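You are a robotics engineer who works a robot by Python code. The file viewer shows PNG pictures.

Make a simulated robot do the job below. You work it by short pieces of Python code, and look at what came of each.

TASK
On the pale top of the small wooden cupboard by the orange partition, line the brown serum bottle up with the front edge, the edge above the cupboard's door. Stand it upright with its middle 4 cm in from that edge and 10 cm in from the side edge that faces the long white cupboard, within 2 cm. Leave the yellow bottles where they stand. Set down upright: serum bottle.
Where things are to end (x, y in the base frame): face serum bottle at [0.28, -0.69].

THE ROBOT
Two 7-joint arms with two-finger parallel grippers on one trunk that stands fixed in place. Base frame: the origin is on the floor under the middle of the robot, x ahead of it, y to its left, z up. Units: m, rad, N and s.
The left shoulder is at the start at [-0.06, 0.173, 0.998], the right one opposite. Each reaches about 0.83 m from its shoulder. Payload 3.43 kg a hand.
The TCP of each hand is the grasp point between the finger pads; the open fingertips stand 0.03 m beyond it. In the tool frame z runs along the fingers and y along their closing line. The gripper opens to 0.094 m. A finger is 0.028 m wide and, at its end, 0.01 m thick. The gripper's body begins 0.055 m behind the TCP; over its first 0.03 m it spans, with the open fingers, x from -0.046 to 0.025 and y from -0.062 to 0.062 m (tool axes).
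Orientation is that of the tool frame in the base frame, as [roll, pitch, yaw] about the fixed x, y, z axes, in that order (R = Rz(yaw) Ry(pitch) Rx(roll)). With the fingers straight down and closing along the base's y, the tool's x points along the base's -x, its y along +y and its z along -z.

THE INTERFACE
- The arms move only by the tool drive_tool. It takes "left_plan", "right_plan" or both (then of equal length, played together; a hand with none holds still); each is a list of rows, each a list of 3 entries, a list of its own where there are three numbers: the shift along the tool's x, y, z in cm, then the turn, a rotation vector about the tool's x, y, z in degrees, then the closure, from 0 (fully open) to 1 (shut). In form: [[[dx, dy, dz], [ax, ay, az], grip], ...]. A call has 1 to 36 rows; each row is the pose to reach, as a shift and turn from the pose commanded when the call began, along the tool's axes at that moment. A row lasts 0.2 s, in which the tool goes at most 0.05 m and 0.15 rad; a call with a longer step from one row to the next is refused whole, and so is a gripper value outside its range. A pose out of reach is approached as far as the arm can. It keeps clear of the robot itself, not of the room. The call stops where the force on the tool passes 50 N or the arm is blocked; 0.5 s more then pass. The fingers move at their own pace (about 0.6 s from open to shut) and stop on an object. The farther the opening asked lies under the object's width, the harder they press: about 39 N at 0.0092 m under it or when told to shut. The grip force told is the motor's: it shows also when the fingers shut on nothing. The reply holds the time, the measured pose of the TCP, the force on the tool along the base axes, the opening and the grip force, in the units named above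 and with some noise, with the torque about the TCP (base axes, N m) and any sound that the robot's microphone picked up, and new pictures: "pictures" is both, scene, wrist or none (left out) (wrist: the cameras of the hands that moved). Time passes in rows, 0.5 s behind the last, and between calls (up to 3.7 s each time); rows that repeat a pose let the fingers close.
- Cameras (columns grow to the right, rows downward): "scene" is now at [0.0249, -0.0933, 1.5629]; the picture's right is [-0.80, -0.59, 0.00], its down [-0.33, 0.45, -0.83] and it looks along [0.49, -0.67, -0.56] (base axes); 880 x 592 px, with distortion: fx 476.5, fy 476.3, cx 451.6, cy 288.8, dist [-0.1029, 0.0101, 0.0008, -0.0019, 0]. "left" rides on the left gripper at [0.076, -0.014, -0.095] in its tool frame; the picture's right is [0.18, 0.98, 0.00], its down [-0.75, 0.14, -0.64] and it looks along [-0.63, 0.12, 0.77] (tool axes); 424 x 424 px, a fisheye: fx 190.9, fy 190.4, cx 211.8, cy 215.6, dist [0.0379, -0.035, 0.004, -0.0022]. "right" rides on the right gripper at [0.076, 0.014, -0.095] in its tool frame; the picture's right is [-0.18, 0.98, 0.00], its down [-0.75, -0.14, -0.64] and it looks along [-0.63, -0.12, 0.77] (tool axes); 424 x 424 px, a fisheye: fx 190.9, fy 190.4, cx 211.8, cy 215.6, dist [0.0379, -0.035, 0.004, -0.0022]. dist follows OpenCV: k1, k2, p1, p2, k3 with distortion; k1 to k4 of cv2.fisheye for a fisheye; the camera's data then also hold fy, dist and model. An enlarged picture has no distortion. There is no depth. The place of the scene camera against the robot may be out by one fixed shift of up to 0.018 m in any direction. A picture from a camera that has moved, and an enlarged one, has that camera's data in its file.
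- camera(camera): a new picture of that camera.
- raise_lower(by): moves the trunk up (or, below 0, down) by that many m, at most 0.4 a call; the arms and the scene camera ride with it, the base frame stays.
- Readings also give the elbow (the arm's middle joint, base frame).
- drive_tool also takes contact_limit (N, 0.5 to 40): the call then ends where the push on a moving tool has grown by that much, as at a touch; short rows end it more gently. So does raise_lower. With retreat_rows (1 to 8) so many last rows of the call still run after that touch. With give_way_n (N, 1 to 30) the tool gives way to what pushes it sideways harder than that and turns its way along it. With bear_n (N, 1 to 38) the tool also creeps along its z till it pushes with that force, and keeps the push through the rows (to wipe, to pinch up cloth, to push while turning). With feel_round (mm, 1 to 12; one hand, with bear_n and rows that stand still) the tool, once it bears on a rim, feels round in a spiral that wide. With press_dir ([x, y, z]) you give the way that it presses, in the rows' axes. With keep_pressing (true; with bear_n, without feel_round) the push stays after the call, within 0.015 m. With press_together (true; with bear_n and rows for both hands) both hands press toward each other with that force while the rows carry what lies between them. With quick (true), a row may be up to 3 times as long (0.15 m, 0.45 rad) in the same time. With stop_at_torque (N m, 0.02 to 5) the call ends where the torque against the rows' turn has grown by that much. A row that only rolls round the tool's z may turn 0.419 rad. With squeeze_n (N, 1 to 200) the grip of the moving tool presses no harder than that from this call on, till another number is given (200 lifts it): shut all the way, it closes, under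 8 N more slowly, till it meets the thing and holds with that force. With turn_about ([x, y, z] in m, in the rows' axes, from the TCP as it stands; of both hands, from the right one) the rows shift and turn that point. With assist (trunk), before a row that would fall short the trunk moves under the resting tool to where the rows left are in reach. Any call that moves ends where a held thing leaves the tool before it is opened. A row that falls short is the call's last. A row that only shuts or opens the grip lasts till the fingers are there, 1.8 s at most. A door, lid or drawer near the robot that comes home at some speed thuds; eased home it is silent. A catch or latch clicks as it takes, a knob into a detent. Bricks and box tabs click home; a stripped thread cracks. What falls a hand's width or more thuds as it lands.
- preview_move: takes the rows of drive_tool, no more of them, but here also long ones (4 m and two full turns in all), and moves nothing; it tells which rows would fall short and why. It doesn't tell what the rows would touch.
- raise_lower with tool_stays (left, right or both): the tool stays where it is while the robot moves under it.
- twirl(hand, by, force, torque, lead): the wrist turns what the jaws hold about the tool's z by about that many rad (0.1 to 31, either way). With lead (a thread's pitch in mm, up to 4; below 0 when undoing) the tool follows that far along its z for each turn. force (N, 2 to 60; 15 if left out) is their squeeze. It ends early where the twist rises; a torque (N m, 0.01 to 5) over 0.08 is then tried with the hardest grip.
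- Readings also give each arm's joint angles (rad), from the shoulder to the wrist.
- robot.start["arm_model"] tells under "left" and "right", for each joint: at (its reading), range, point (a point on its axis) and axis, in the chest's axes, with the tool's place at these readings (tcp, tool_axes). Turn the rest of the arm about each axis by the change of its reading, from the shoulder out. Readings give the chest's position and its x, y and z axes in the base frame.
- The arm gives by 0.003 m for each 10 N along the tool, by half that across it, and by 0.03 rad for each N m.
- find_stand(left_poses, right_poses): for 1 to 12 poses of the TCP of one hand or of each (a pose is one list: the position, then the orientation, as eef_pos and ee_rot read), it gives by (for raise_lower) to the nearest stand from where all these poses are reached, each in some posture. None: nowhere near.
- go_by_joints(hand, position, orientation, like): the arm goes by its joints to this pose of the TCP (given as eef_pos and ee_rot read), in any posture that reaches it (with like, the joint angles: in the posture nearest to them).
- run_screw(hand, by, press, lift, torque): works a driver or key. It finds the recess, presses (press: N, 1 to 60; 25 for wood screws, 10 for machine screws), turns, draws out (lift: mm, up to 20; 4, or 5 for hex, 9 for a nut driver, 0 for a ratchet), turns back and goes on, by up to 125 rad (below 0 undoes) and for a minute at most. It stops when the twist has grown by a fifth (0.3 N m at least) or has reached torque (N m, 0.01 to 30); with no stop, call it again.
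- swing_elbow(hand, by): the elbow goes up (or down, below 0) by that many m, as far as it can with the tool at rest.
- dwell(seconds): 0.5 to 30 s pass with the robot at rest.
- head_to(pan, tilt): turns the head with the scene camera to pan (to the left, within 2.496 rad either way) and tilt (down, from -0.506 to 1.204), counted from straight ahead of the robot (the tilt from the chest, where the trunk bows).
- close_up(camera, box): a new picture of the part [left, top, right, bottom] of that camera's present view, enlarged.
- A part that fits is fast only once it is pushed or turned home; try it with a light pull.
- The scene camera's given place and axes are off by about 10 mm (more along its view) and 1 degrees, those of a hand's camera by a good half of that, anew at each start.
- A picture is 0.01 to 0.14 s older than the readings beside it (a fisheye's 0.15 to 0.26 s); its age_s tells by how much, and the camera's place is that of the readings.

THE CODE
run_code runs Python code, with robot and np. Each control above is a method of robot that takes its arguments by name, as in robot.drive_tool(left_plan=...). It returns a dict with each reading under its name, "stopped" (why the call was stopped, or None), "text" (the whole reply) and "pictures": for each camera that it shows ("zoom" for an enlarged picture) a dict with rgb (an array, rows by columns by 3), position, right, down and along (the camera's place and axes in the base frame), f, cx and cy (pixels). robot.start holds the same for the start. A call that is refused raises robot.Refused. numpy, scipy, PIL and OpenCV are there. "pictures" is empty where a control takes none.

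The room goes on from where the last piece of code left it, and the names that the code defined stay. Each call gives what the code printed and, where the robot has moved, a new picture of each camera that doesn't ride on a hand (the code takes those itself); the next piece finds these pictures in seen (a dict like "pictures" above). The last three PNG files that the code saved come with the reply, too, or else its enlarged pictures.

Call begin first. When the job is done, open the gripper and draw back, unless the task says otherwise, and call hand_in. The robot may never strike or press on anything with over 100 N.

Request:
begin()

```text
The code runs in /workdir/runs/start0.
time: 0.0
left_eef_pos: [0.3632, -0.0131, 1.0485]
left_ee_rot: [-3.141, 0.0, -3.14]
left_force: [0.4, -0.1, 0.0]
left_moment: [-0.02, -0.01, -0.03]
left_width: 0.0941
left_grip_force: 0.0
left_joint angles: [-0.684, 0.468, -0.068, 1.353, -0.344, 1.414, 0.667]
left_elbow: [0.1178, 0.1625, 1.2654]
right_eef_pos: [0.058, -0.5263, 1.0378]
right_ee_rot: [-3.141, -0.002, -3.141]
right_force: [0.2, 0.0, 0.0]
right_moment: [0.0, 0.02, 0.01]
right_width: 0.0943
right_grip_force: 0.1
right_joint angles: [1.028, -0.243, -0.171, 1.78, -0.028, 1.222, -1.223]
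right_elbow: [-0.0415, -0.2506, 1.3135]
trunk travel left (down, up): [-0.275, 0.06]
chest position: [-0.0894, 0.0006, 1.0015]
chest axes: [[0.9891, 0.0002, -0.1472], [-0.0002, 1.0, 0.0], [0.1472, 0.0, 0.9891]]
head pan, tilt: [-0.935, 0.593]
at 0 s; pictures: scene
```

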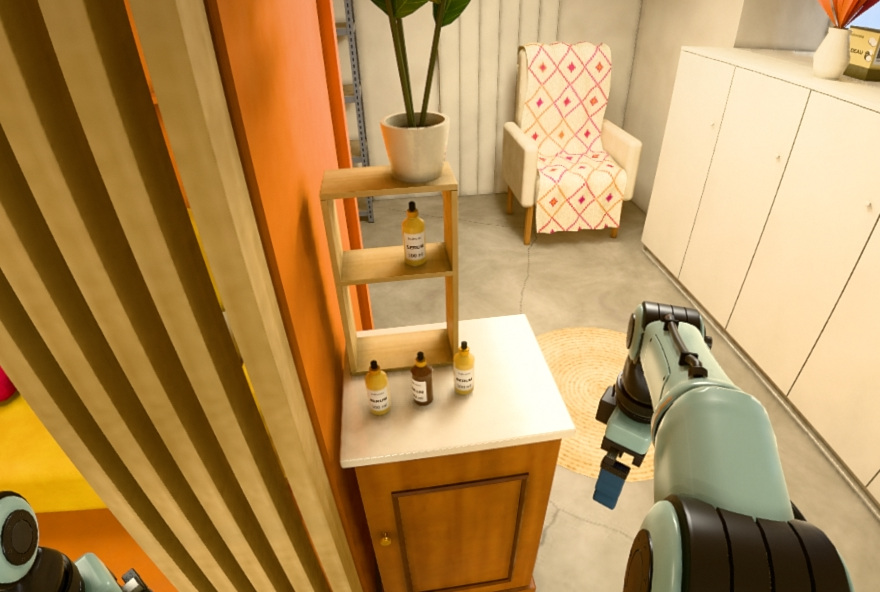

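```python
import json
s=robot.start
for k,v in s.items():
    if k not in('pictures',): print(k, v if k!='text' else '')
for k,v in s['pictures'].items():
    print(k,{a:b for a,b in v.items() if a!='rgb'})
z=robot.close_up(camera='scene',box=[320,300,600,490])
print({a:b for a,b in z['pictures']['zoom'].items() if a!='rgb'})
```

```text
stopped None
text 
time 0.0
left_eef_pos [0.3632, -0.0131, 1.0485]
left_ee_rot [-3.141, 0.0, -3.14]
left_force [0.4, -0.1, 0.0]
left_moment [-0.02, -0.01, -0.03]
left_width 0.0941
left_grip_force 0.0
left_joint angles [-0.684, 0.468, -0.068, 1.353, -0.344, 1.414, 0.667]
left_elbow [0.1178, 0.1625, 1.2654]
right_eef_pos [0.058, -0.5263, 1.0378]
right_ee_rot [-3.141, -0.002, -3.141]
right_force [0.2, 0.0, 0.0]
right_moment [0.0, 0.02, 0.01]
right_width 0.0943
right_grip_force 0.1
right_joint angles [1.028, -0.243, -0.171, 1.78, -0.028, 1.222, -1.223]
right_elbow [-0.0415, -0.2506, 1.3135]
trunk travel left (down, up) [-0.275, 0.06]
chest position [-0.0894, 0.0006, 1.0015]
chest axes [[0.9891, 0.0002, -0.1472], [-0.0002, 1.0, 0.0], [0.1472, 0.0, 0.9891]]
head pan, tilt [-0.935, 0.593]
arm_model {'left': {'at': [-0.68487, 0.46792, -0.06807, 1.35333, -0.34383, 1.41389, 0.66706], 'range': [[-2.25147, 2.25147], [-1.46608, 2.05949], [-2.56563, 2.56563], [0.03491, 2.56563], [-2.86234, 2.86234], [-2.00713, 2.00713], [-3.00197, 3.00197]], 'point': [[0.03, 0.1192, -0.1485], [0.03, 0.1734, 0.0], [0.0638, 0.1771, 0.0906], [0.1686, 0.1632, 0.2931], [0.2505, 0.1112, 0.3236], [0.4105, -0.0124, 0.3155], [0.4208, -0.0124, 0.2463]], 'axis': [[0.0, 0.3429, 0.9394], [0.6325, 0.7276, -0.2656], [-0.3494, -0.038, -0.9362], [0.584, 0.7725, -0.2493], [-0.7908, 0.6107, 0.0399], [0.6116, 0.7859, 0.0915], [-0.1478, -0.0002, 0.989]], 'slides': [False, False, False, False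, False, False, False], 'tcp': [0.4408, -0.0123, 0.1128], 'tool_axes': [[-0.989, -0.0003, -0.1478], [-0.0004, 1.0, 0.0001], [0.1478, 0.0002, -0.989]]}, 'right': {'at': [1.0287, -0.24278, -0.17017, 1.78093, -0.0274, 1.22156, -1.22348], 'range': [[-2.25147, 2.25147], [-1.46608, 2.05949], [-2.56563, 2.56563], [0.03491, 2.56563], [-2.86234, 2.86234], [-2.00713, 2.00713], [-3.00197, 3.00197]], 'point': [[0.03, -0.1192, -0.1485], [0.03, -0.1734, 0.0], [0.018, -0.1869, 0.095], [0.0024, -0.2515, 0.3136], [0.0356, -0.3474, 0.3193], [0.1098, -0.5262, 0.2603], [0.1201, -0.5262, 0.1911]], 'axis': [[0.0, 0.3429, -0.9394], [0.8566, 0.4847, 0.1769], [-0.1241, -0.1394, 0.9825], [0.9291, 0.3314, 0.1643], [0.3667, -0.8835, -0.2914], [0.9301, 0.3404, 0.1384], [0.1472, 0.0, -0.9891]], 'slides': [False, False, False, False, False, False, False], 'tcp': [0.1399, -0.5262, 0.0576], 'tool_axes': [[-0.9891, -0.0001, -0.1472], [0.0, 1.0, 0.0], [0.1472, 0.0, -0.9891]]}}
scene {'position': array([ 0.0249, -0.0933,  1.5629]), 'right': array([-0.8044, -0.594 ,  0.    ]), 'down': array([-0.3323,  0.4499, -0.8289]), 'along': array([ 0.4924, -0.6668, -0.5593]), 'f': 476.5, 'cx': 451.6, 'cy': 288.8, 'fy': 476.3, 'dist': array([-0.1029,  0.0101,  0.0008, -0.0019,  0.    ]), 'model': 'radial', 'age_s': 0.124}
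right {'position': array([-0.0178, -0.5117,  1.1348]), 'right': array([0.1835, 0.9831, 0.0011]), 'down': array([ 0.754 , -0.1415,  0.6414]), 'along': array([ 0.6307, -0.117 , -0.7672]), 'f': 190.9, 'cx': 211.8, 'cy': 215.6, 'fy': 190.4, 'dist': array([ 0.0379, -0.035 ,  0.004 , -0.0022]), 'model': 'fisheye', 'age_s': 0.173}
left {'position': array([ 0.287 , -0.0267,  1.1425]), 'right': array([-1.855e-01,  9.826e-01,  3.000e-04]), 'down': array([0.7543, 0.1422, 0.6409]), 'along': array([ 0.6297,  0.1191, -0.7677]), 'f': 190.9, 'cx': 211.8, 'cy': 215.6, 'fy': 190.4, 'dist': array([ 0.0379, -0.035 ,  0.004 , -0.0022]), 'model': 'fisheye', 'age_s': 0.177}
{'position': array([ 0.0249, -0.0933,  1.5629]), 'right': array([-0.8044, -0.594 ,  0.    ]), 'down': array([-0.3323,  0.4499, -0.8289]), 'along': array([ 0.4924, -0.6668, -0.5593]), 'f': 1424.9, 'cx': 412.2, 'cy': -33.6, 'age_s': 0.124}
at 0 s; pictures: 002_zoom.png
```

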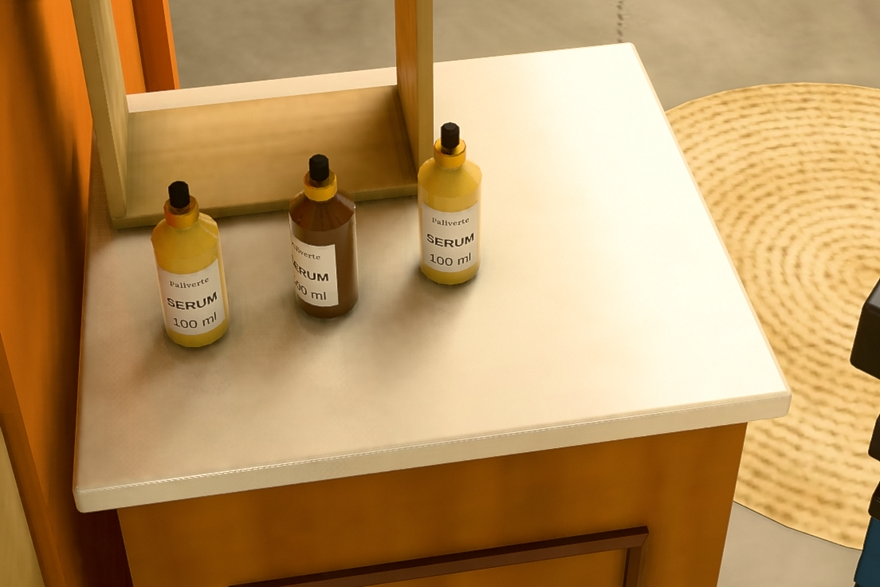

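```python
from PIL import Image
import cv2
from scipy.spatial.transform import Rotation as Rot
def save(p,name,scale=1):
    im=Image.fromarray(p['rgb'])
    if scale!=1: im=im.resize((int(im.width*scale),int(im.height*scale)),Image.LANCZOS)
    im.save(name)
def ray(p,u,v):
    m=p.get('model')
    K=np.array([[p['f'],0,p['cx']],[0,p.get('fy',p['f']),p['cy']],[0,0,1.]])
    pt=np.array([[[u,v]]],float)
    if m=='fisheye': x,y=cv2.fisheye.undistortPoints(pt,K,np.array(p['dist'],float))[0,0]
    elif m=='radial': x,y=cv2.undistortPointsIter(pt,K,np.array(p['dist'],float),None,None,(3,100,1e-9))[0,0]
    else: x,y=(u-p['cx'])/p['f'],(v-p['cy'])/p.get('fy',p['f'])
    d=x*np.array(p['right'])+y*np.array(p['down'])+np.array(p['along'])
    return np.array(p['position'],float),d/np.linalg.norm(d)
def onz(p,u,v,z):
    o,d=ray(p,u,v); return o+d*(z-o[2])/d[2]
def proj(p,X):
    X=np.atleast_2d(np.array(X,float))-p['position']
    c=np.stack([X@p['right'],X@p['down'],X@p['along']],1)
    K=np.array([[p['f'],0,p['cx']],[0,p.get('fy',p['f']),p['cy']],[0,0,1.]])
    m=p.get('model')
    if m=='fisheye': r=cv2.fisheye.projectPoints(c[None],np.zeros(3),np.zeros(3),K,np.array(p['dist'],float))[0].reshape(-1,2)
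    else: r=cv2.projectPoints(c,np.zeros(3),np.zeros(3),K,np.array(p['dist'],float) if m=='radial' else None)[0].reshape(-1,2)
    return r
def tri(rays):
    A=np.zeros((3,3));b=np.zeros(3)
    for o,d in rays:
        M=np.eye(3)-np.outer(d,d);A+=M;b+=M@o
    X=np.linalg.solve(A,b)
    return X,[np.linalg.norm((np.eye(3)-np.outer(d,d))@(X-o)) for o,d in rays]
Z0=z['pictures']['zoom']
S0=s['pictures']['scene']
R0=robot.camera(camera='right')['pictures']['right']
save(R0,'r0.png',2)
for h in (0.7,0.75,0.8,0.85,0.9):
    print(h,[onz(Z0,*uv,h)[:2].round(3) for uv in [(76,490),(791,392),(632,43),(325,305),(197,334),(449,271)]])
```

```text
0.7 [array([ 0.584, -0.454]), array([ 0.217, -0.832]), array([ 0.526, -1.143]), array([ 0.553, -0.691]), array([ 0.614, -0.608]), array([ 0.494, -0.78 ])]
0.75 [array([ 0.552, -0.433]), array([ 0.206, -0.789]), array([ 0.497, -1.082]), array([ 0.522, -0.656]), array([ 0.58 , -0.578]), array([ 0.467, -0.74 ])]
0.8 [array([ 0.52 , -0.412]), array([ 0.194, -0.746]), array([ 0.468, -1.021]), array([ 0.492, -0.621]), array([ 0.546, -0.548]), array([ 0.44, -0.7 ])]
0.85 [array([ 0.487, -0.391]), array([ 0.183, -0.703]), array([ 0.439, -0.96 ]), array([ 0.461, -0.587]), array([ 0.512, -0.518]), array([ 0.413, -0.66 ])]
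0.9 [array([ 0.455, -0.371]), array([ 0.172, -0.66 ]), array([ 0.41 , -0.899]), array([ 0.43 , -0.552]), array([ 0.478, -0.489]), array([ 0.385, -0.621])]
at 0 s; pictures: r0.png
```

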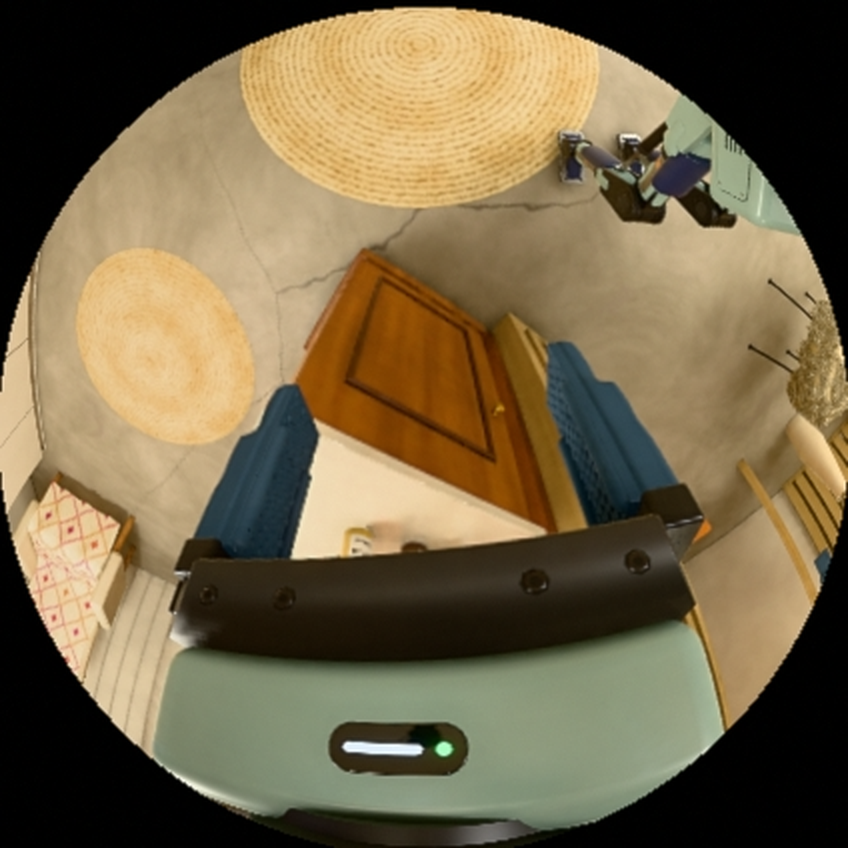

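```python
last=dict(s)
def upd(r):
    last.update({k:v for k,v in r.items() if k!='pictures'}); return r
def pose():
    return np.array(last['right_eef_pos'],float),Rot.from_euler('xyz',last['right_ee_rot'])
def ori(yaw_deg,tilt_deg):
    y=np.radians(yaw_deg);a=np.radians(tilt_deg)
    n=np.array([np.cos(y),np.sin(y),0]);k=np.array([0,0,1.]);e=np.cross(k,n)
    zz=n*np.sin(a)-k*np.cos(a);xx=np.cross(e,zz)
    return Rot.from_matrix(np.stack([xx,e,zz],1))
def rows_to(P,R,grip,step=0.025,astep=0.09,hold=1,smooth=True):
    p0,r0=pose()
    d=r0.inv().apply(np.array(P)-p0); rv=(r0.inv()*R).as_rotvec()
    n=int(max(1,np.ceil(max(np.linalg.norm(d)/step,np.linalg.norm(rv)/astep))))
    ts=np.arange(1,n+1)/n
    if smooth and n>=4: ts=0.5*ts+0.5*(1-np.cos(np.pi*ts))/2
    ts=list(ts)+[1]*hold
    return [[(d*100*t).tolist(),(np.degrees(rv)*t).tolist(),grip] for t in ts]
def show(r):
    print({k:r.get(k) for k in ('stopped','time','right_eef_pos','right_ee_rot','right_force','right_moment','right_width','right_grip_force','right_joint angles','right_elbow')})
def go(P,R,grip,step=0.025,astep=0.09,hold=1,**kw):
    r=upd(robot.drive_tool(right_plan=rows_to(P,R,grip,step,astep,hold),**kw)); show(r); return r
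P=[0.27,-0.52,1.04];R=ori(-44,15)
print(robot.preview_move(right_plan=rows_to(P,R,0))['text'])
r=go(P,R,0)
R1=robot.camera(camera='right')['pictures']['right'];save(R1,'r1.png',2)
```

```text
every row is in reach
{'stopped': None, 'time': 2.8, 'right_eef_pos': [0.2705, -0.5197, 1.0402], 'right_ee_rot': [3.138, 0.264, 2.375], 'right_force': [-0.3, -0.7, -0.4], 'right_moment': [0.01, 0.01, 0.03], 'right_width': 0.0943, 'right_grip_force': 0.1, 'right_joint angles': [0.906, -0.042, 0.237, 1.576, -0.201, 1.011, 0.106], 'right_elbow': [0.0057, -0.2958, 1.2936]}
at 3 s; pictures: scene, r1.png
```

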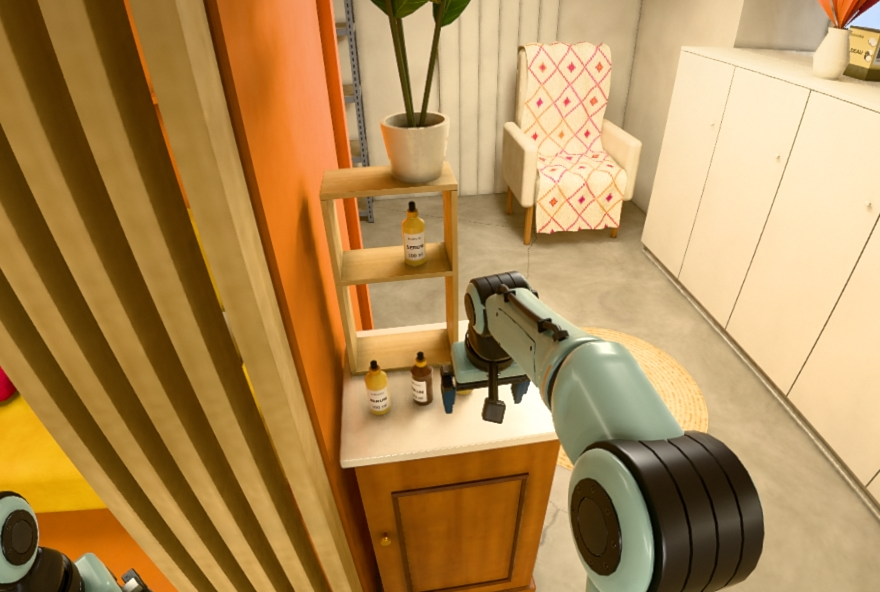

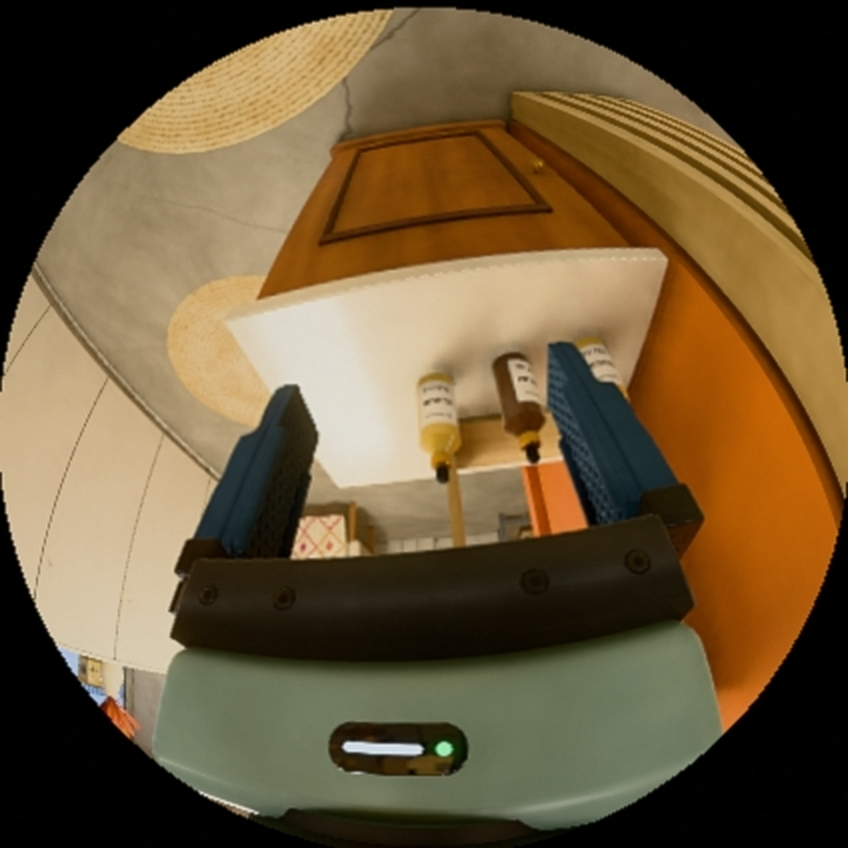

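```python
Z1=robot.close_up(camera='right',box=[100,100,350,260])['pictures']['zoom'];save(Z1,'z1.png')
P=[0.37,-0.50,0.99];R=ori(-44,15)
print(robot.preview_move(right_plan=rows_to(P,R,0))['text'])
r=go(P,R,0)
R2=robot.camera(camera='right')['pictures']['right'];save(R2,'r2.png',2)
```

```text
every row is in reach
{'stopped': None, 'time': 4.3, 'right_eef_pos': [0.3687, -0.5009, 0.9915], 'right_ee_rot': [3.14, 0.262, 2.368], 'right_force': [0.5, -0.7, -0.3], 'right_moment': [0.01, -0.01, 0.0], 'right_width': 0.0943, 'right_grip_force': 0.0, 'right_joint angles': [0.728, 0.23, 0.311, 1.384, -0.442, 1.019, 0.415], 'right_elbow': [0.0656, -0.3362, 1.2462]}
at 4 s; pictures: scene, z1.png, r2.png
```

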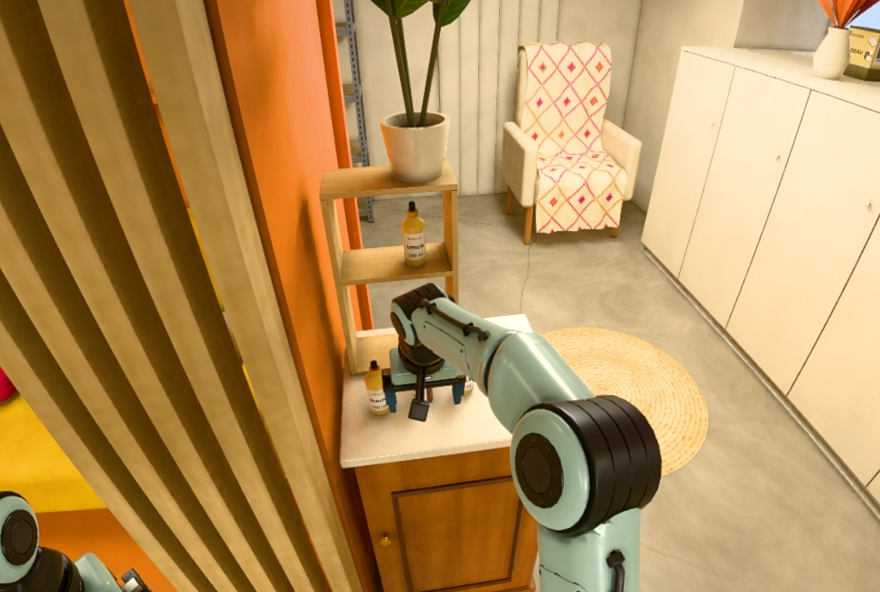

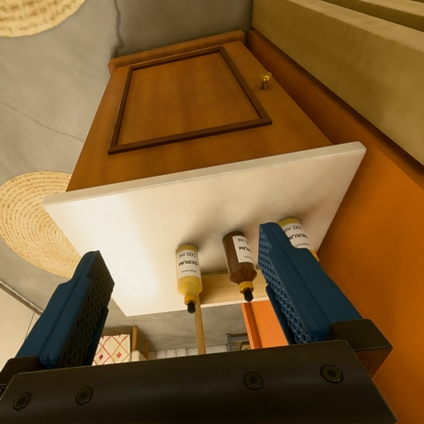

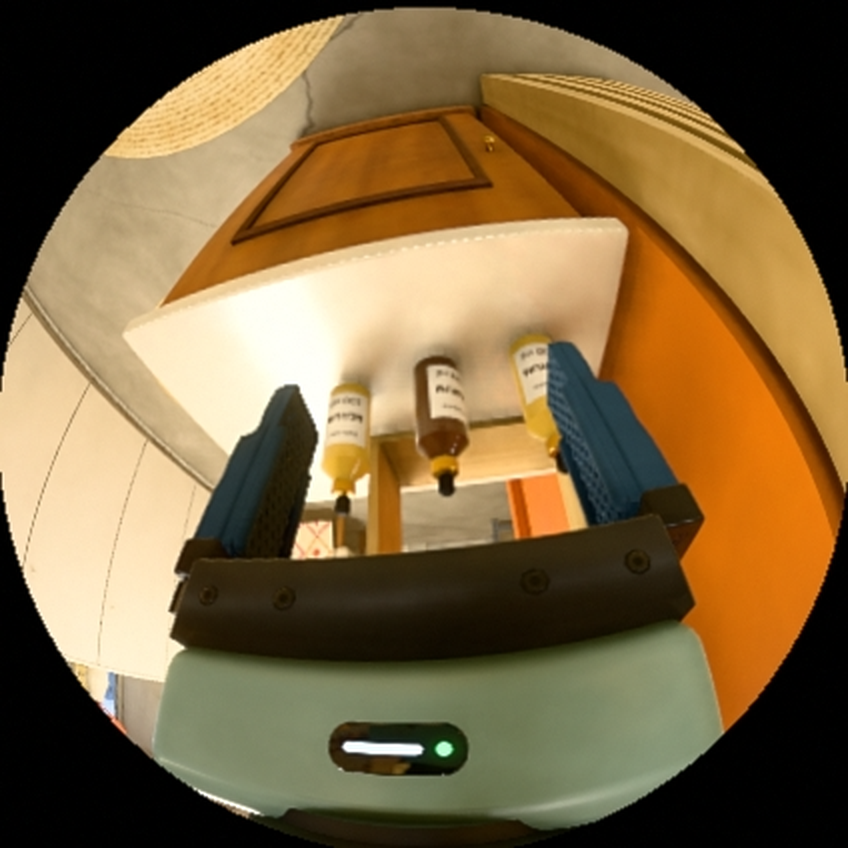

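```python
r=upd(robot.dwell(seconds=0.5));show(r)
R2b=robot.camera(camera='right')['pictures']['right']
print(R2['position'],R2b['position'])
Z2=robot.close_up(camera='right',box=[150,160,300,270])['pictures']['zoom'];save(Z2,'z2.png',2)
pts={'capB':[(Z0,319,160),(R1,533/2,458/2),(R2,447/2,489/2)],
'capYr':[(Z0,450,128),(R1,443/2,478/2),(R2,343/2,510/2)],
'cornR':[(Z0,791,392),(R1,225/2,321/2),(R2,123/2,334/2)],
'cornL':[(Z0,76,490),(R1,668/2,258/2),(R2,628/2,230/2)],
'backR':[(Z0,632,43),(R1,337/2,487/2)]}
for k,v in pts.items():
    X,e_=tri([ray(*a) for a in v]);print(k,X.round(4),np.round(e_,4))
    if len(v)==3:
        X,e_=tri([ray(*a) for a in v[1:]]);print('   wrist only',X.round(4),np.round(e_,4))
```

```text
{'stopped': None, 'time': 4.8, 'right_eef_pos': [0.3678, -0.5017, 0.9907], 'right_ee_rot': [3.14, 0.262, 2.368], 'right_force': [0.2, 0.0, 0.0], 'right_moment': [0.02, -0.01, -0.04], 'right_width': 0.0943, 'right_grip_force': 0.1, 'right_joint angles': [0.73, 0.23, 0.309, 1.386, -0.442, 1.016, 0.414], 'right_elbow': [0.0656, -0.3362, 1.2462]}
[ 0.3085 -0.4218  1.0646] [ 0.3083 -0.4223  1.0641]
capB [ 0.4968 -0.6344  0.9238] [0.004  0.0006 0.0043]
   wrist only [ 0.4831 -0.625   0.9321] [0.0003 0.0003]
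capYr [ 0.4368 -0.7047  0.9307] [0.0069 0.0025 0.0046]
   wrist only [ 0.429  -0.6984  0.934 ] [0. 0.]
cornR [ 0.1869 -0.7256  0.8165] [0.0057 0.0034 0.0038]
   wrist only [ 0.1826 -0.7348  0.8045] [0.0005 0.0005]
cornL [ 0.5143 -0.4096  0.8021] [0.0034 0.0017 0.0018]
   wrist only [ 0.5098 -0.4094  0.8049] [0.0004 0.0004]
backR [ 0.4645 -1.0309  0.7921] [0.0074 0.0074]
at 5 s; pictures: scene, z2.png
```

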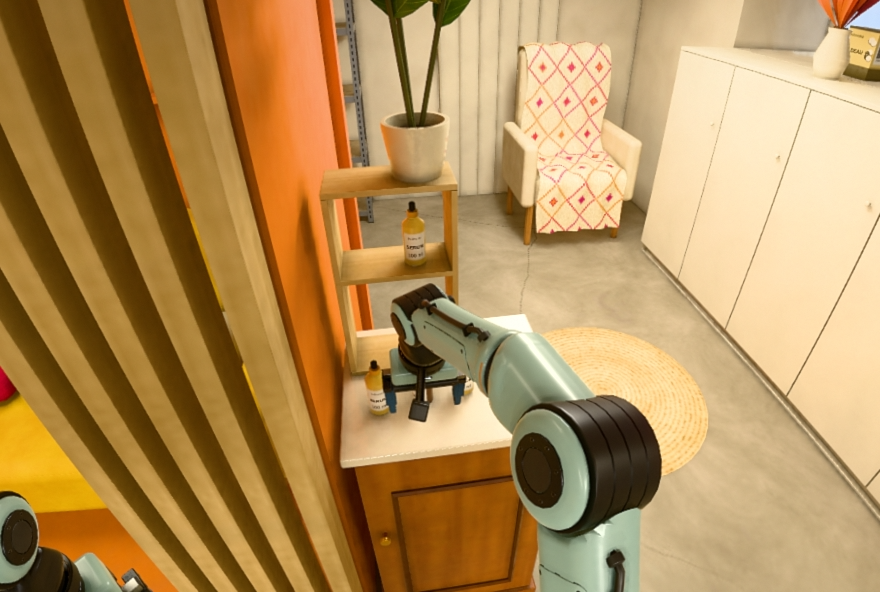

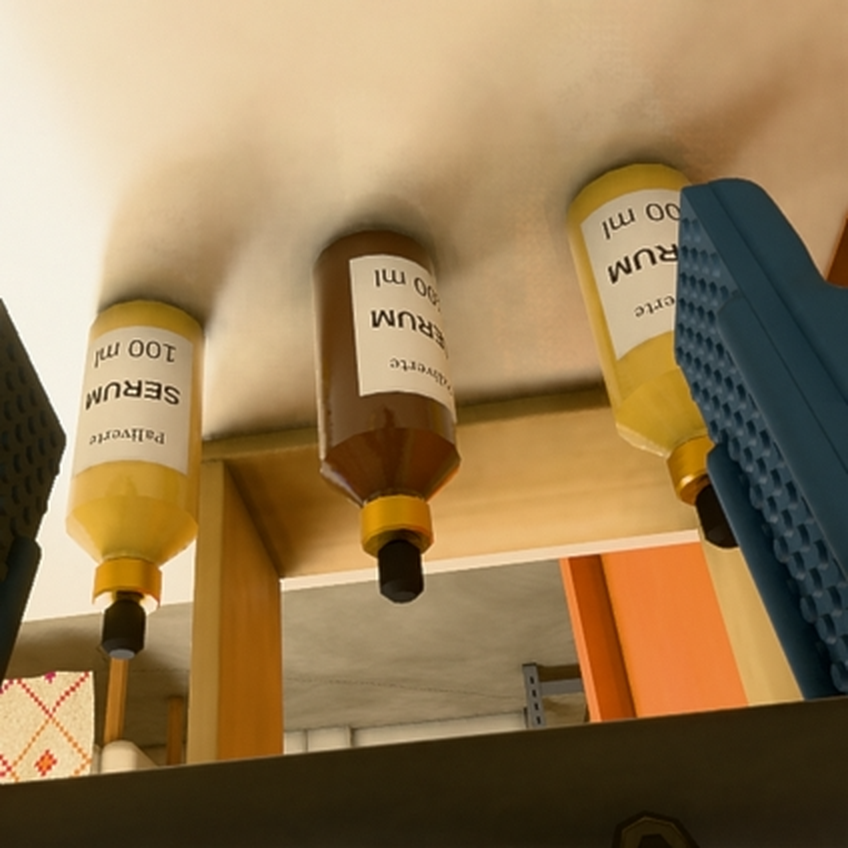

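```python
B=np.array([0.483,-0.625,0.805]); nn=np.array([np.cos(np.radians(-45)),np.sin(np.radians(-45)),0]); ee=np.cross([0,0,1],nn); kk=np.array([0,0,1.])
Rg=ori(-45,55)
G=B+kk*0.055
T=np.array([0.281,-0.692,0.86]);Rt=ori(-8,55)
print(robot.find_stand(right_poses=[list(G)+list(Rg.as_euler('xyz')),list(T)+list(Rt.as_euler('xyz'))])['text'])
P=G-nn*0.09+kk*0.06
print(robot.preview_move(right_plan=rows_to(P,Rg,0.2))['text'])
r=go(P,Rg,0.0,step=0.015,astep=0.06,hold=3)
R3=robot.camera(camera='right')['pictures']['right'];save(R3,'r3.png',2)
```

```text
by: 0.0
every row is in reach
{'stopped': None, 'time': 7.9, 'right_eef_pos': [0.4216, -0.5605, 0.9192], 'right_ee_rot': [-3.136, 0.959, 2.361], 'right_force': [0.2, 0.0, 0.8], 'right_moment': [-0.03, -0.02, -0.02], 'right_width': 0.0943, 'right_grip_force': 0.2, 'right_joint angles': [0.62, 0.33, 0.075, 1.752, -2.297, 0.368, 2.225], 'right_elbow': [0.0873, -0.3445, 1.2291]}
at 8 s; pictures: scene, r3.png
```

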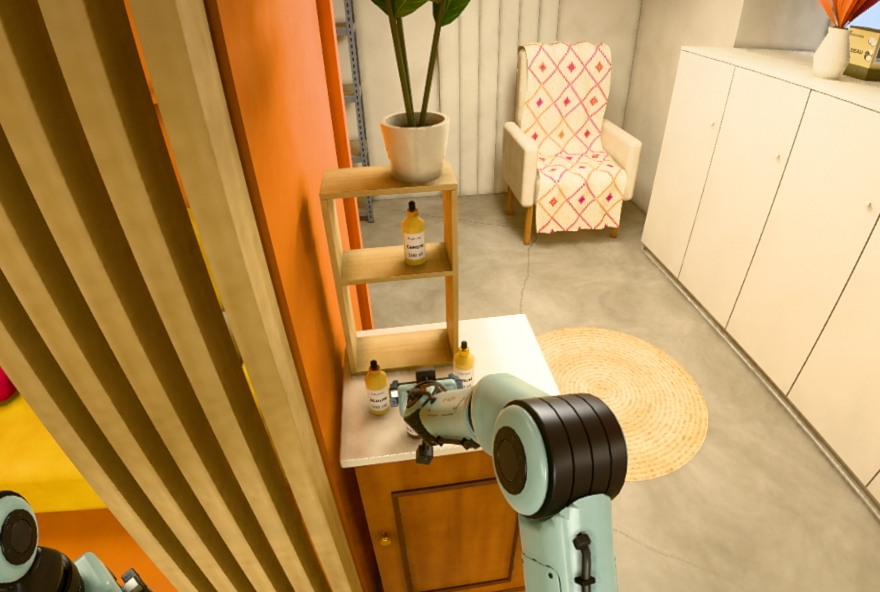

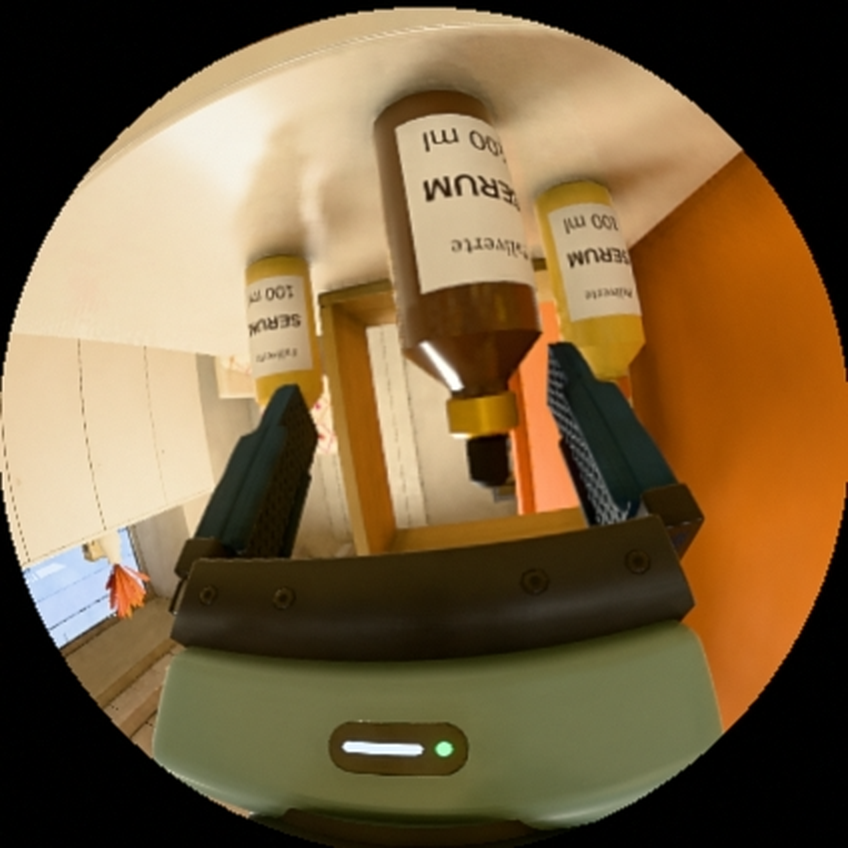

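```python
print(r['text'])
r=upd(robot.dwell(seconds=1.0));print(r['text'])
R3b=robot.camera(camera='right')['pictures']['right']
print({a:b for a,b in R3b.items() if a!='rgb'})
im=cv2.resize(R3b['rgb'],None,fx=2,fy=2,interpolation=cv2.INTER_CUBIC)
for X in ([0.483,-0.625,0.805],[0.483,-0.625,0.933],[0.429,-0.698,0.805],[0.429,-0.698,0.933],last['right_eef_pos']):
    u=proj(R3b,X)[0]*2;cv2.circle(im,(int(u[0]),int(u[1])),4,(0,255,0),-1);print(X,u)
Image.fromarray(im).save('r3b.png')
Zs=robot.close_up(camera='scene',box=[330,330,530,480])['pictures']['zoom'];save(Zs,'zs.png')
print('base front',onz(R3b,433/2,90/2,0.805),'yellowR base front',onz(R3b,277/2,255/2,0.805),'yellowL',onz(R3b,570/2,181/2,0.805))
```

```text
time: 7.9
left_eef_pos: [0.3632, -0.0131, 1.0485]
left_ee_rot: [-3.141, 0.0, -3.14]
left_force: [-0.4, 0.5, 0.7]
left_mean force: [-0.11, -0.02, -0.19]
left_moment: [-0.02, -0.02, 0.02]
left_width: 0.0941
left_grip_force: 0.0
left_joint angles: [-0.686, 0.468, -0.068, 1.351, -0.344, 1.415, 0.667]
left_elbow: [0.1207, 0.1635, 1.2667]
right_eef_pos: [0.4216, -0.5605, 0.9192]
right_ee_rot: [-3.136, 0.959, 2.361]
right_force: [0.2, 0.0, 0.8]
right_mean force: [0.24, -0.16, 0.33]
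right_moment: [-0.03, -0.02, -0.02]
right_width: 0.0943
right_grip_force: 0.2
right_joint angles: [0.62, 0.33, 0.075, 1.752, -2.297, 0.368, 2.225]
right_elbow: [0.0873, -0.3445, 1.2291]
right joints allow a turn about the tool's z of: [2.443, -5.934]
trunk travel left (down, up): [-0.275, 0.06]
chest position: [-0.0894, -0.0007, 1.0021]
chest axes: [[0.989, 0.0, -0.1476], [0.0, 1.0, 0.0], [0.1476, 0.0, 0.989]]
head pan, tilt: [-0.935, 0.593]
time: 8.9
left_eef_pos: [0.3632, -0.0131, 1.0485]
left_ee_rot: [-3.141, 0.0, -3.14]
left_force: [-0.3, -0.2, 0.1]
left_mean force: [0.11, -0.2, -0.08]
left_moment: [-0.02, -0.01, -0.01]
left_width: 0.0941
left_grip_force: 0.1
left_joint angles: [-0.686, 0.468, -0.068, 1.351, -0.344, 1.415, 0.667]
left_elbow: [0.1207, 0.1635, 1.2667]
right_eef_pos: [0.4214, -0.5606, 0.9195]
right_ee_rot: [-3.136, 0.959, 2.361]
right_force: [0.2, -0.5, 0.3]
right_mean force: [0.07, -0.06, 0.0]
right_moment: [0.01, -0.02, 0.0]
right_width: 0.0943
right_grip_force: 0.0
right_joint angles: [0.62, 0.328, 0.075, 1.752, -2.297, 0.368, 2.225]
right_elbow: [0.0873, -0.3445, 1.2291]
trunk travel left (down, up): [-0.275, 0.06]
chest position: [-0.0894, -0.0007, 1.0021]
chest axes: [[0.989, 0.0, -0.1476], [0.0, 1.0, 0.0], [0.1476, 0.0, 0.989]]
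head pan, tilt: [-0.935, 0.593]
{'position': array([ 0.3438, -0.4641,  0.9139]), 'right': array([0.7695, 0.6217, 0.1465]), 'down': array([-0.163 , -0.0307,  0.9862]), 'along': array([ 0.6175, -0.7827,  0.0777]), 'f': 190.9, 'cx': 211.8, 'cy': 215.6, 'fy': 190.4, 'dist': array([ 0.0379, -0.035 ,  0.004 , -0.0022]), 'model': 'fisheye', 'age_s': 0.173}
[0.483, -0.625, 0.805] [408.55591877 219.52184129]
[0.483, -0.625, 0.933] [441.26903452 433.13767886]
[0.429, -0.698, 0.805] [279.8387908  260.43390188]
[0.429, -0.698, 0.933] [303.34019346 450.08075226]
[0.4214, -0.5606, 0.9195] [425.26228792 418.40626751]
base front [ 0.42513829 -0.53387723  0.805     ] yellowR base front [ 0.42420693 -0.68958485  0.805     ] yellowL [ 0.52995314 -0.54179577  0.805     ]
at 9 s; pictures: scene, r3b.png, zs.png
```

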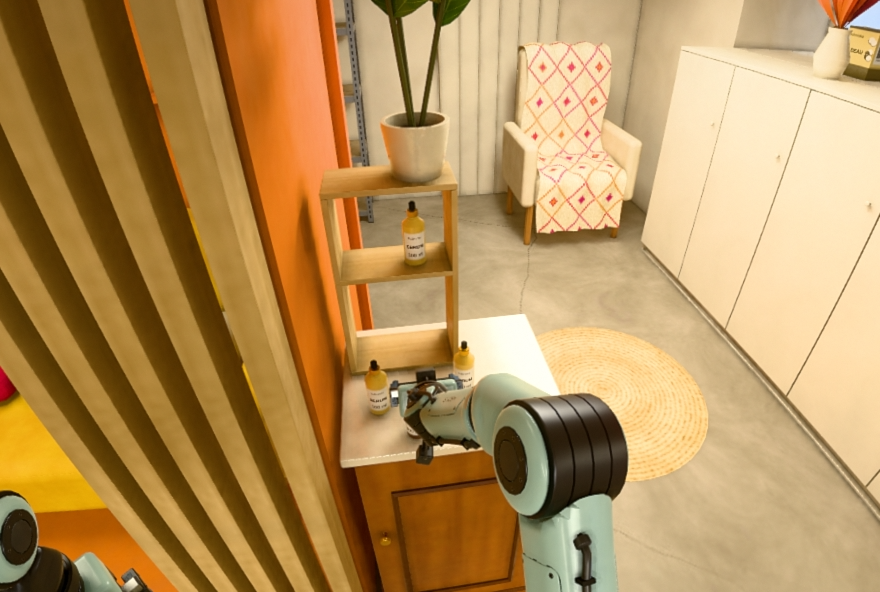

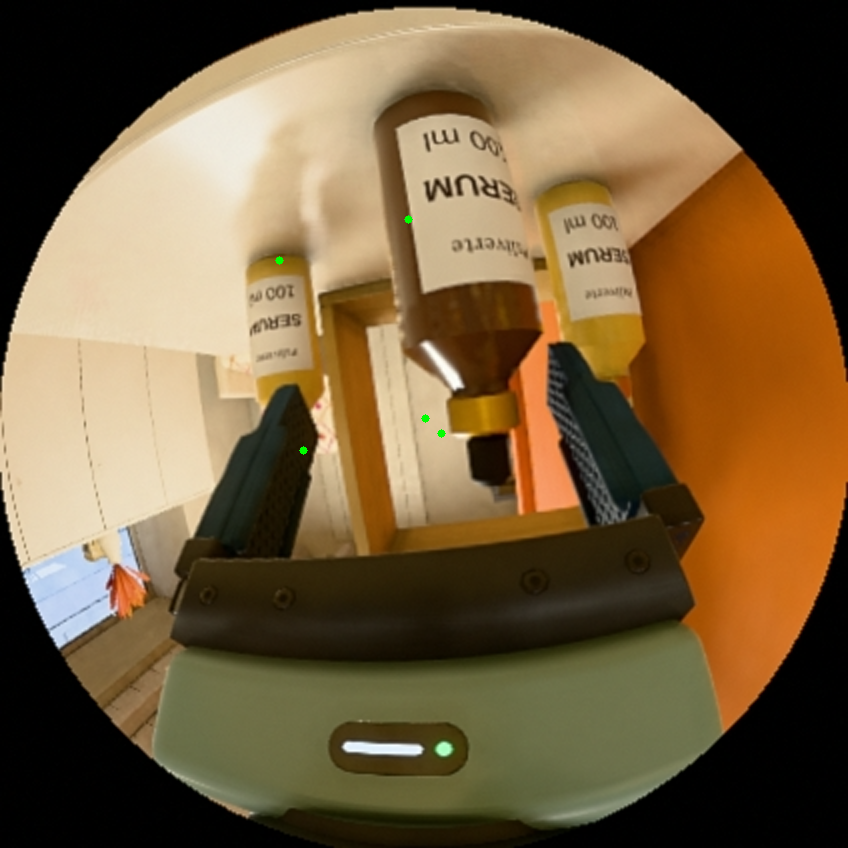

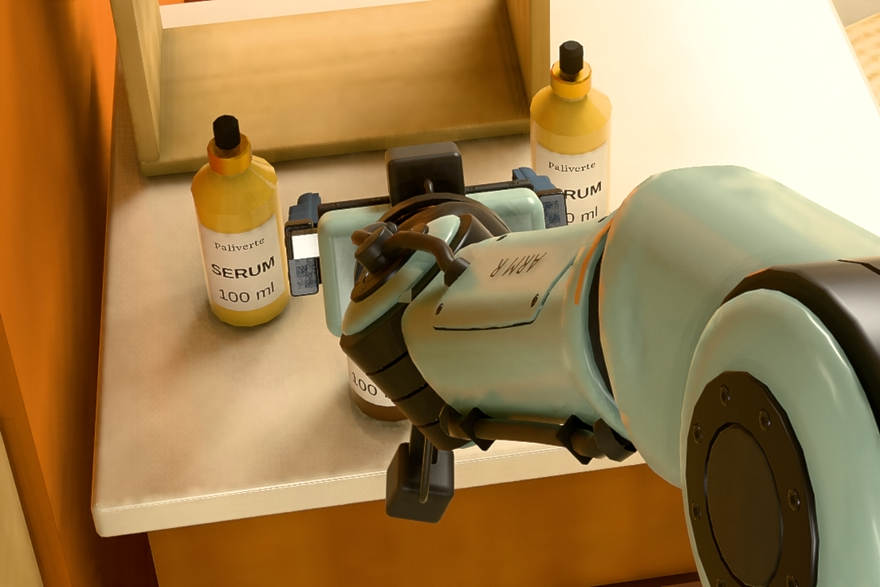

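```python
p0,_=pose()
r=go(p0-nn*0.07+ee*0.015+kk*0.015,Rg,0.0,step=0.012,hold=3)
print([l for l in r['text'].split('\n') if 'sound' in l or 'mean' in l])
R4=robot.camera(camera='right')['pictures']['right'];save(R4,'r4.png',2)
```

```text
{'stopped': None, 'time': 11.0, 'right_eef_pos': [0.3804, -0.5001, 0.9342], 'right_ee_rot': [-3.136, 0.959, 2.361], 'right_force': [0.0, -0.2, 0.3], 'right_moment': [0.0, 0.01, 0.0], 'right_width': 0.0943, 'right_grip_force': 0.2, 'right_joint angles': [0.597, 0.166, 0.134, 2.032, -2.334, 0.497, 2.316], 'right_elbow': [0.0532, -0.3217, 1.2593]}
['left_mean force: [0.52, -0.47, 0.05]', 'right_mean force: [-0.14, 0.25, -0.3]']
at 11 s; pictures: scene, r4.png
```

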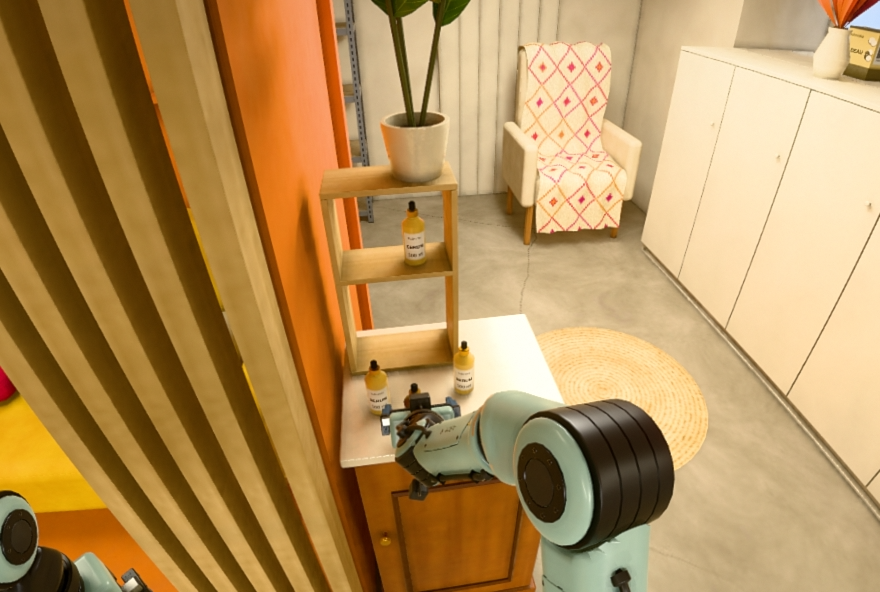

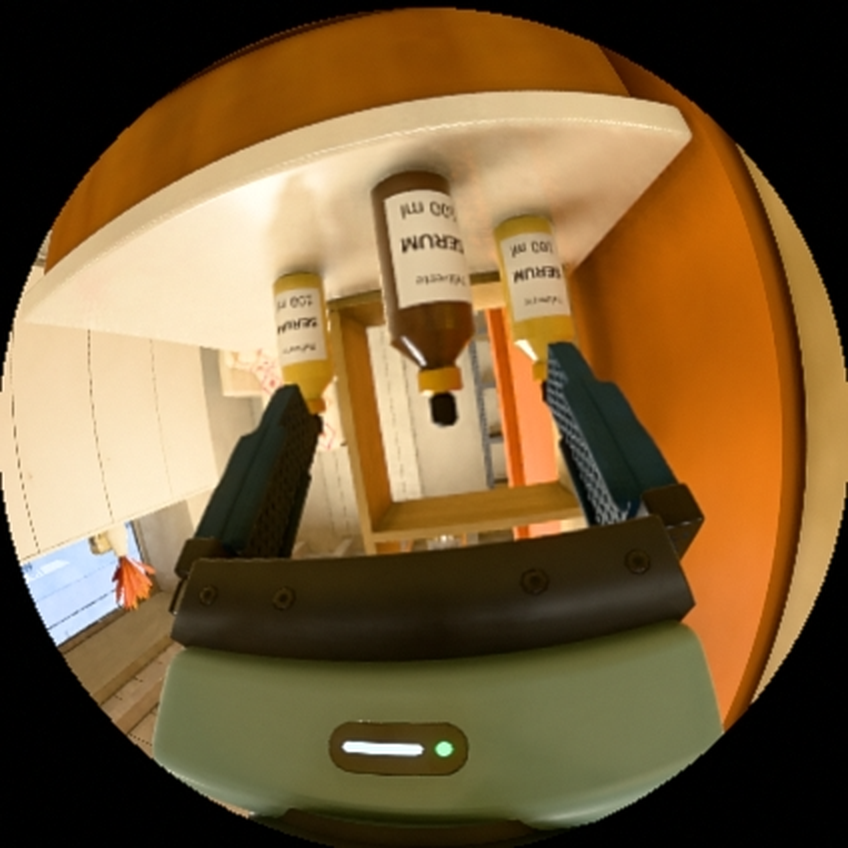

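```python
X,e_=tri([ray(R3b,490/2,486/2),ray(R4,445/2,426/2)]);print('cap',X,e_)
print('base front',onz(R4,410/2,170/2,0.805))
sc=seen['scene']
print('scene cap',onz(sc,413.5,385,0.933),'before',onz(Z0,319,160,0.933))
def overlay(p,C,name,z0=0.805,rad=0.022):
    im=cv2.resize(p['rgb'],None,fx=2,fy=2,interpolation=cv2.INTER_CUBIC)
    t=np.linspace(0,2*np.pi,40)
    for h,rr in ((0,rad),(0.08,rad),(0.128,0.007)):
        U=proj(p,np.stack([C[0]+rr*np.cos(t),C[1]+rr*np.sin(t),0*t+z0+h],1))*2+0.5
        cv2.polylines(im,[U.astype(np.int32)],True,(0,255,0),1)
    Image.fromarray(im).save(name)
overlay(R3b,X,'o3.png');overlay(R4,X,'o4.png')
```

```text
cap [ 0.42786343 -0.54187739  0.94227479] [np.float64(0.00023114551045083642), np.float64(0.00023114551045103478)]
base front [ 0.42775187 -0.53715021  0.805     ]
scene cap [ 0.44822428 -0.55006374  0.933     ] before [ 0.49350342 -0.62467115  0.933     ]
at 11 s; pictures: o3.png, o4.png
```

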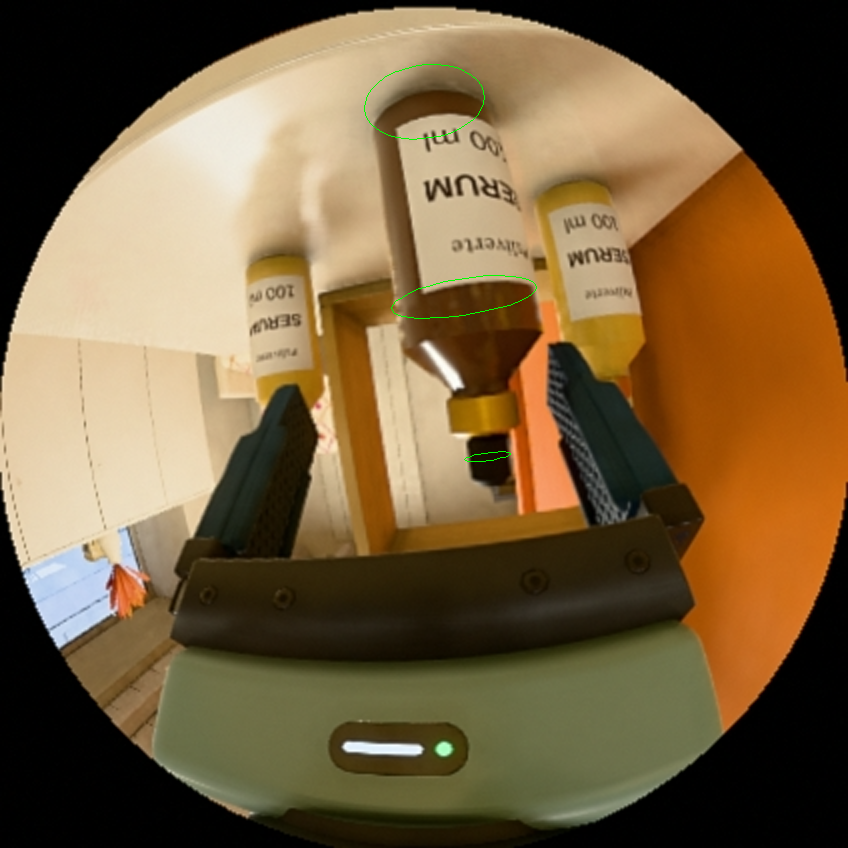

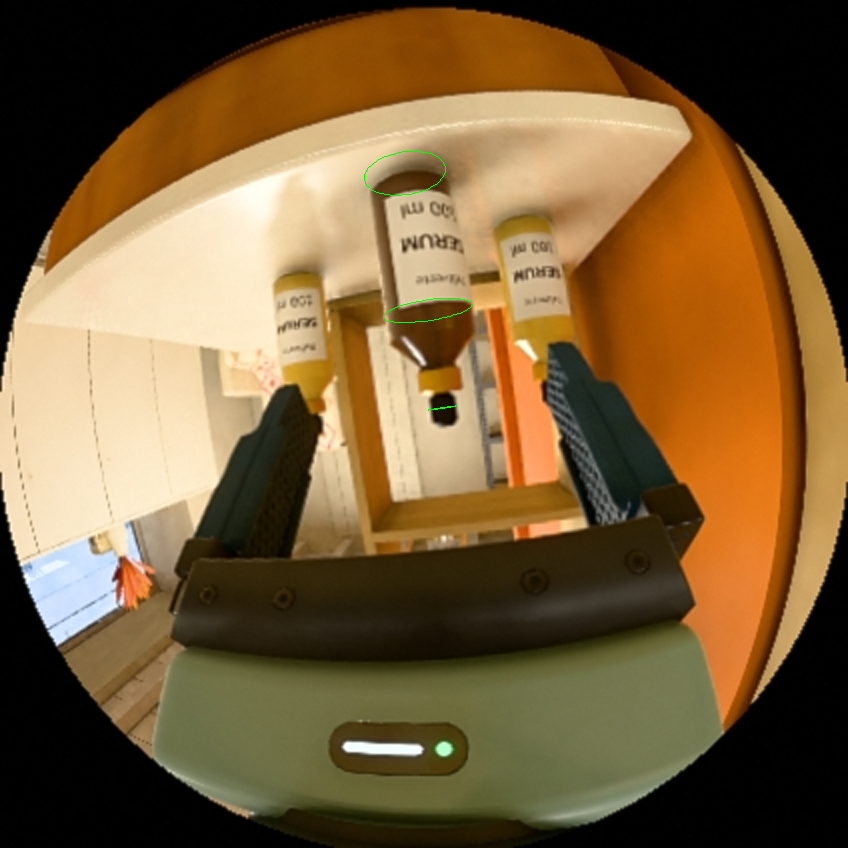

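```python
B=np.array([0.432,-0.545,0.812]);G=B+kk*0.058
r=go(G-nn*0.06,Rg,0.0,step=0.012,hold=3)
R5=robot.camera(camera='right')['pictures']['right'];overlay(R5,B,'o5.png',z0=0.812)
```

```text
{'stopped': None, 'time': 12.9, 'right_eef_pos': [0.3914, -0.5031, 0.8711], 'right_ee_rot': [3.133, 0.961, 2.349], 'right_force': [0.1, 0.0, 0.7], 'right_moment': [-0.02, -0.01, 0.02], 'right_width': 0.0943, 'right_grip_force': 0.1, 'right_joint angles': [0.611, 0.34, 0.115, 2.014, -2.562, 0.604, 2.546], 'right_elbow': [0.0954, -0.3467, 1.2262]}
at 13 s; pictures: scene, o5.png
```

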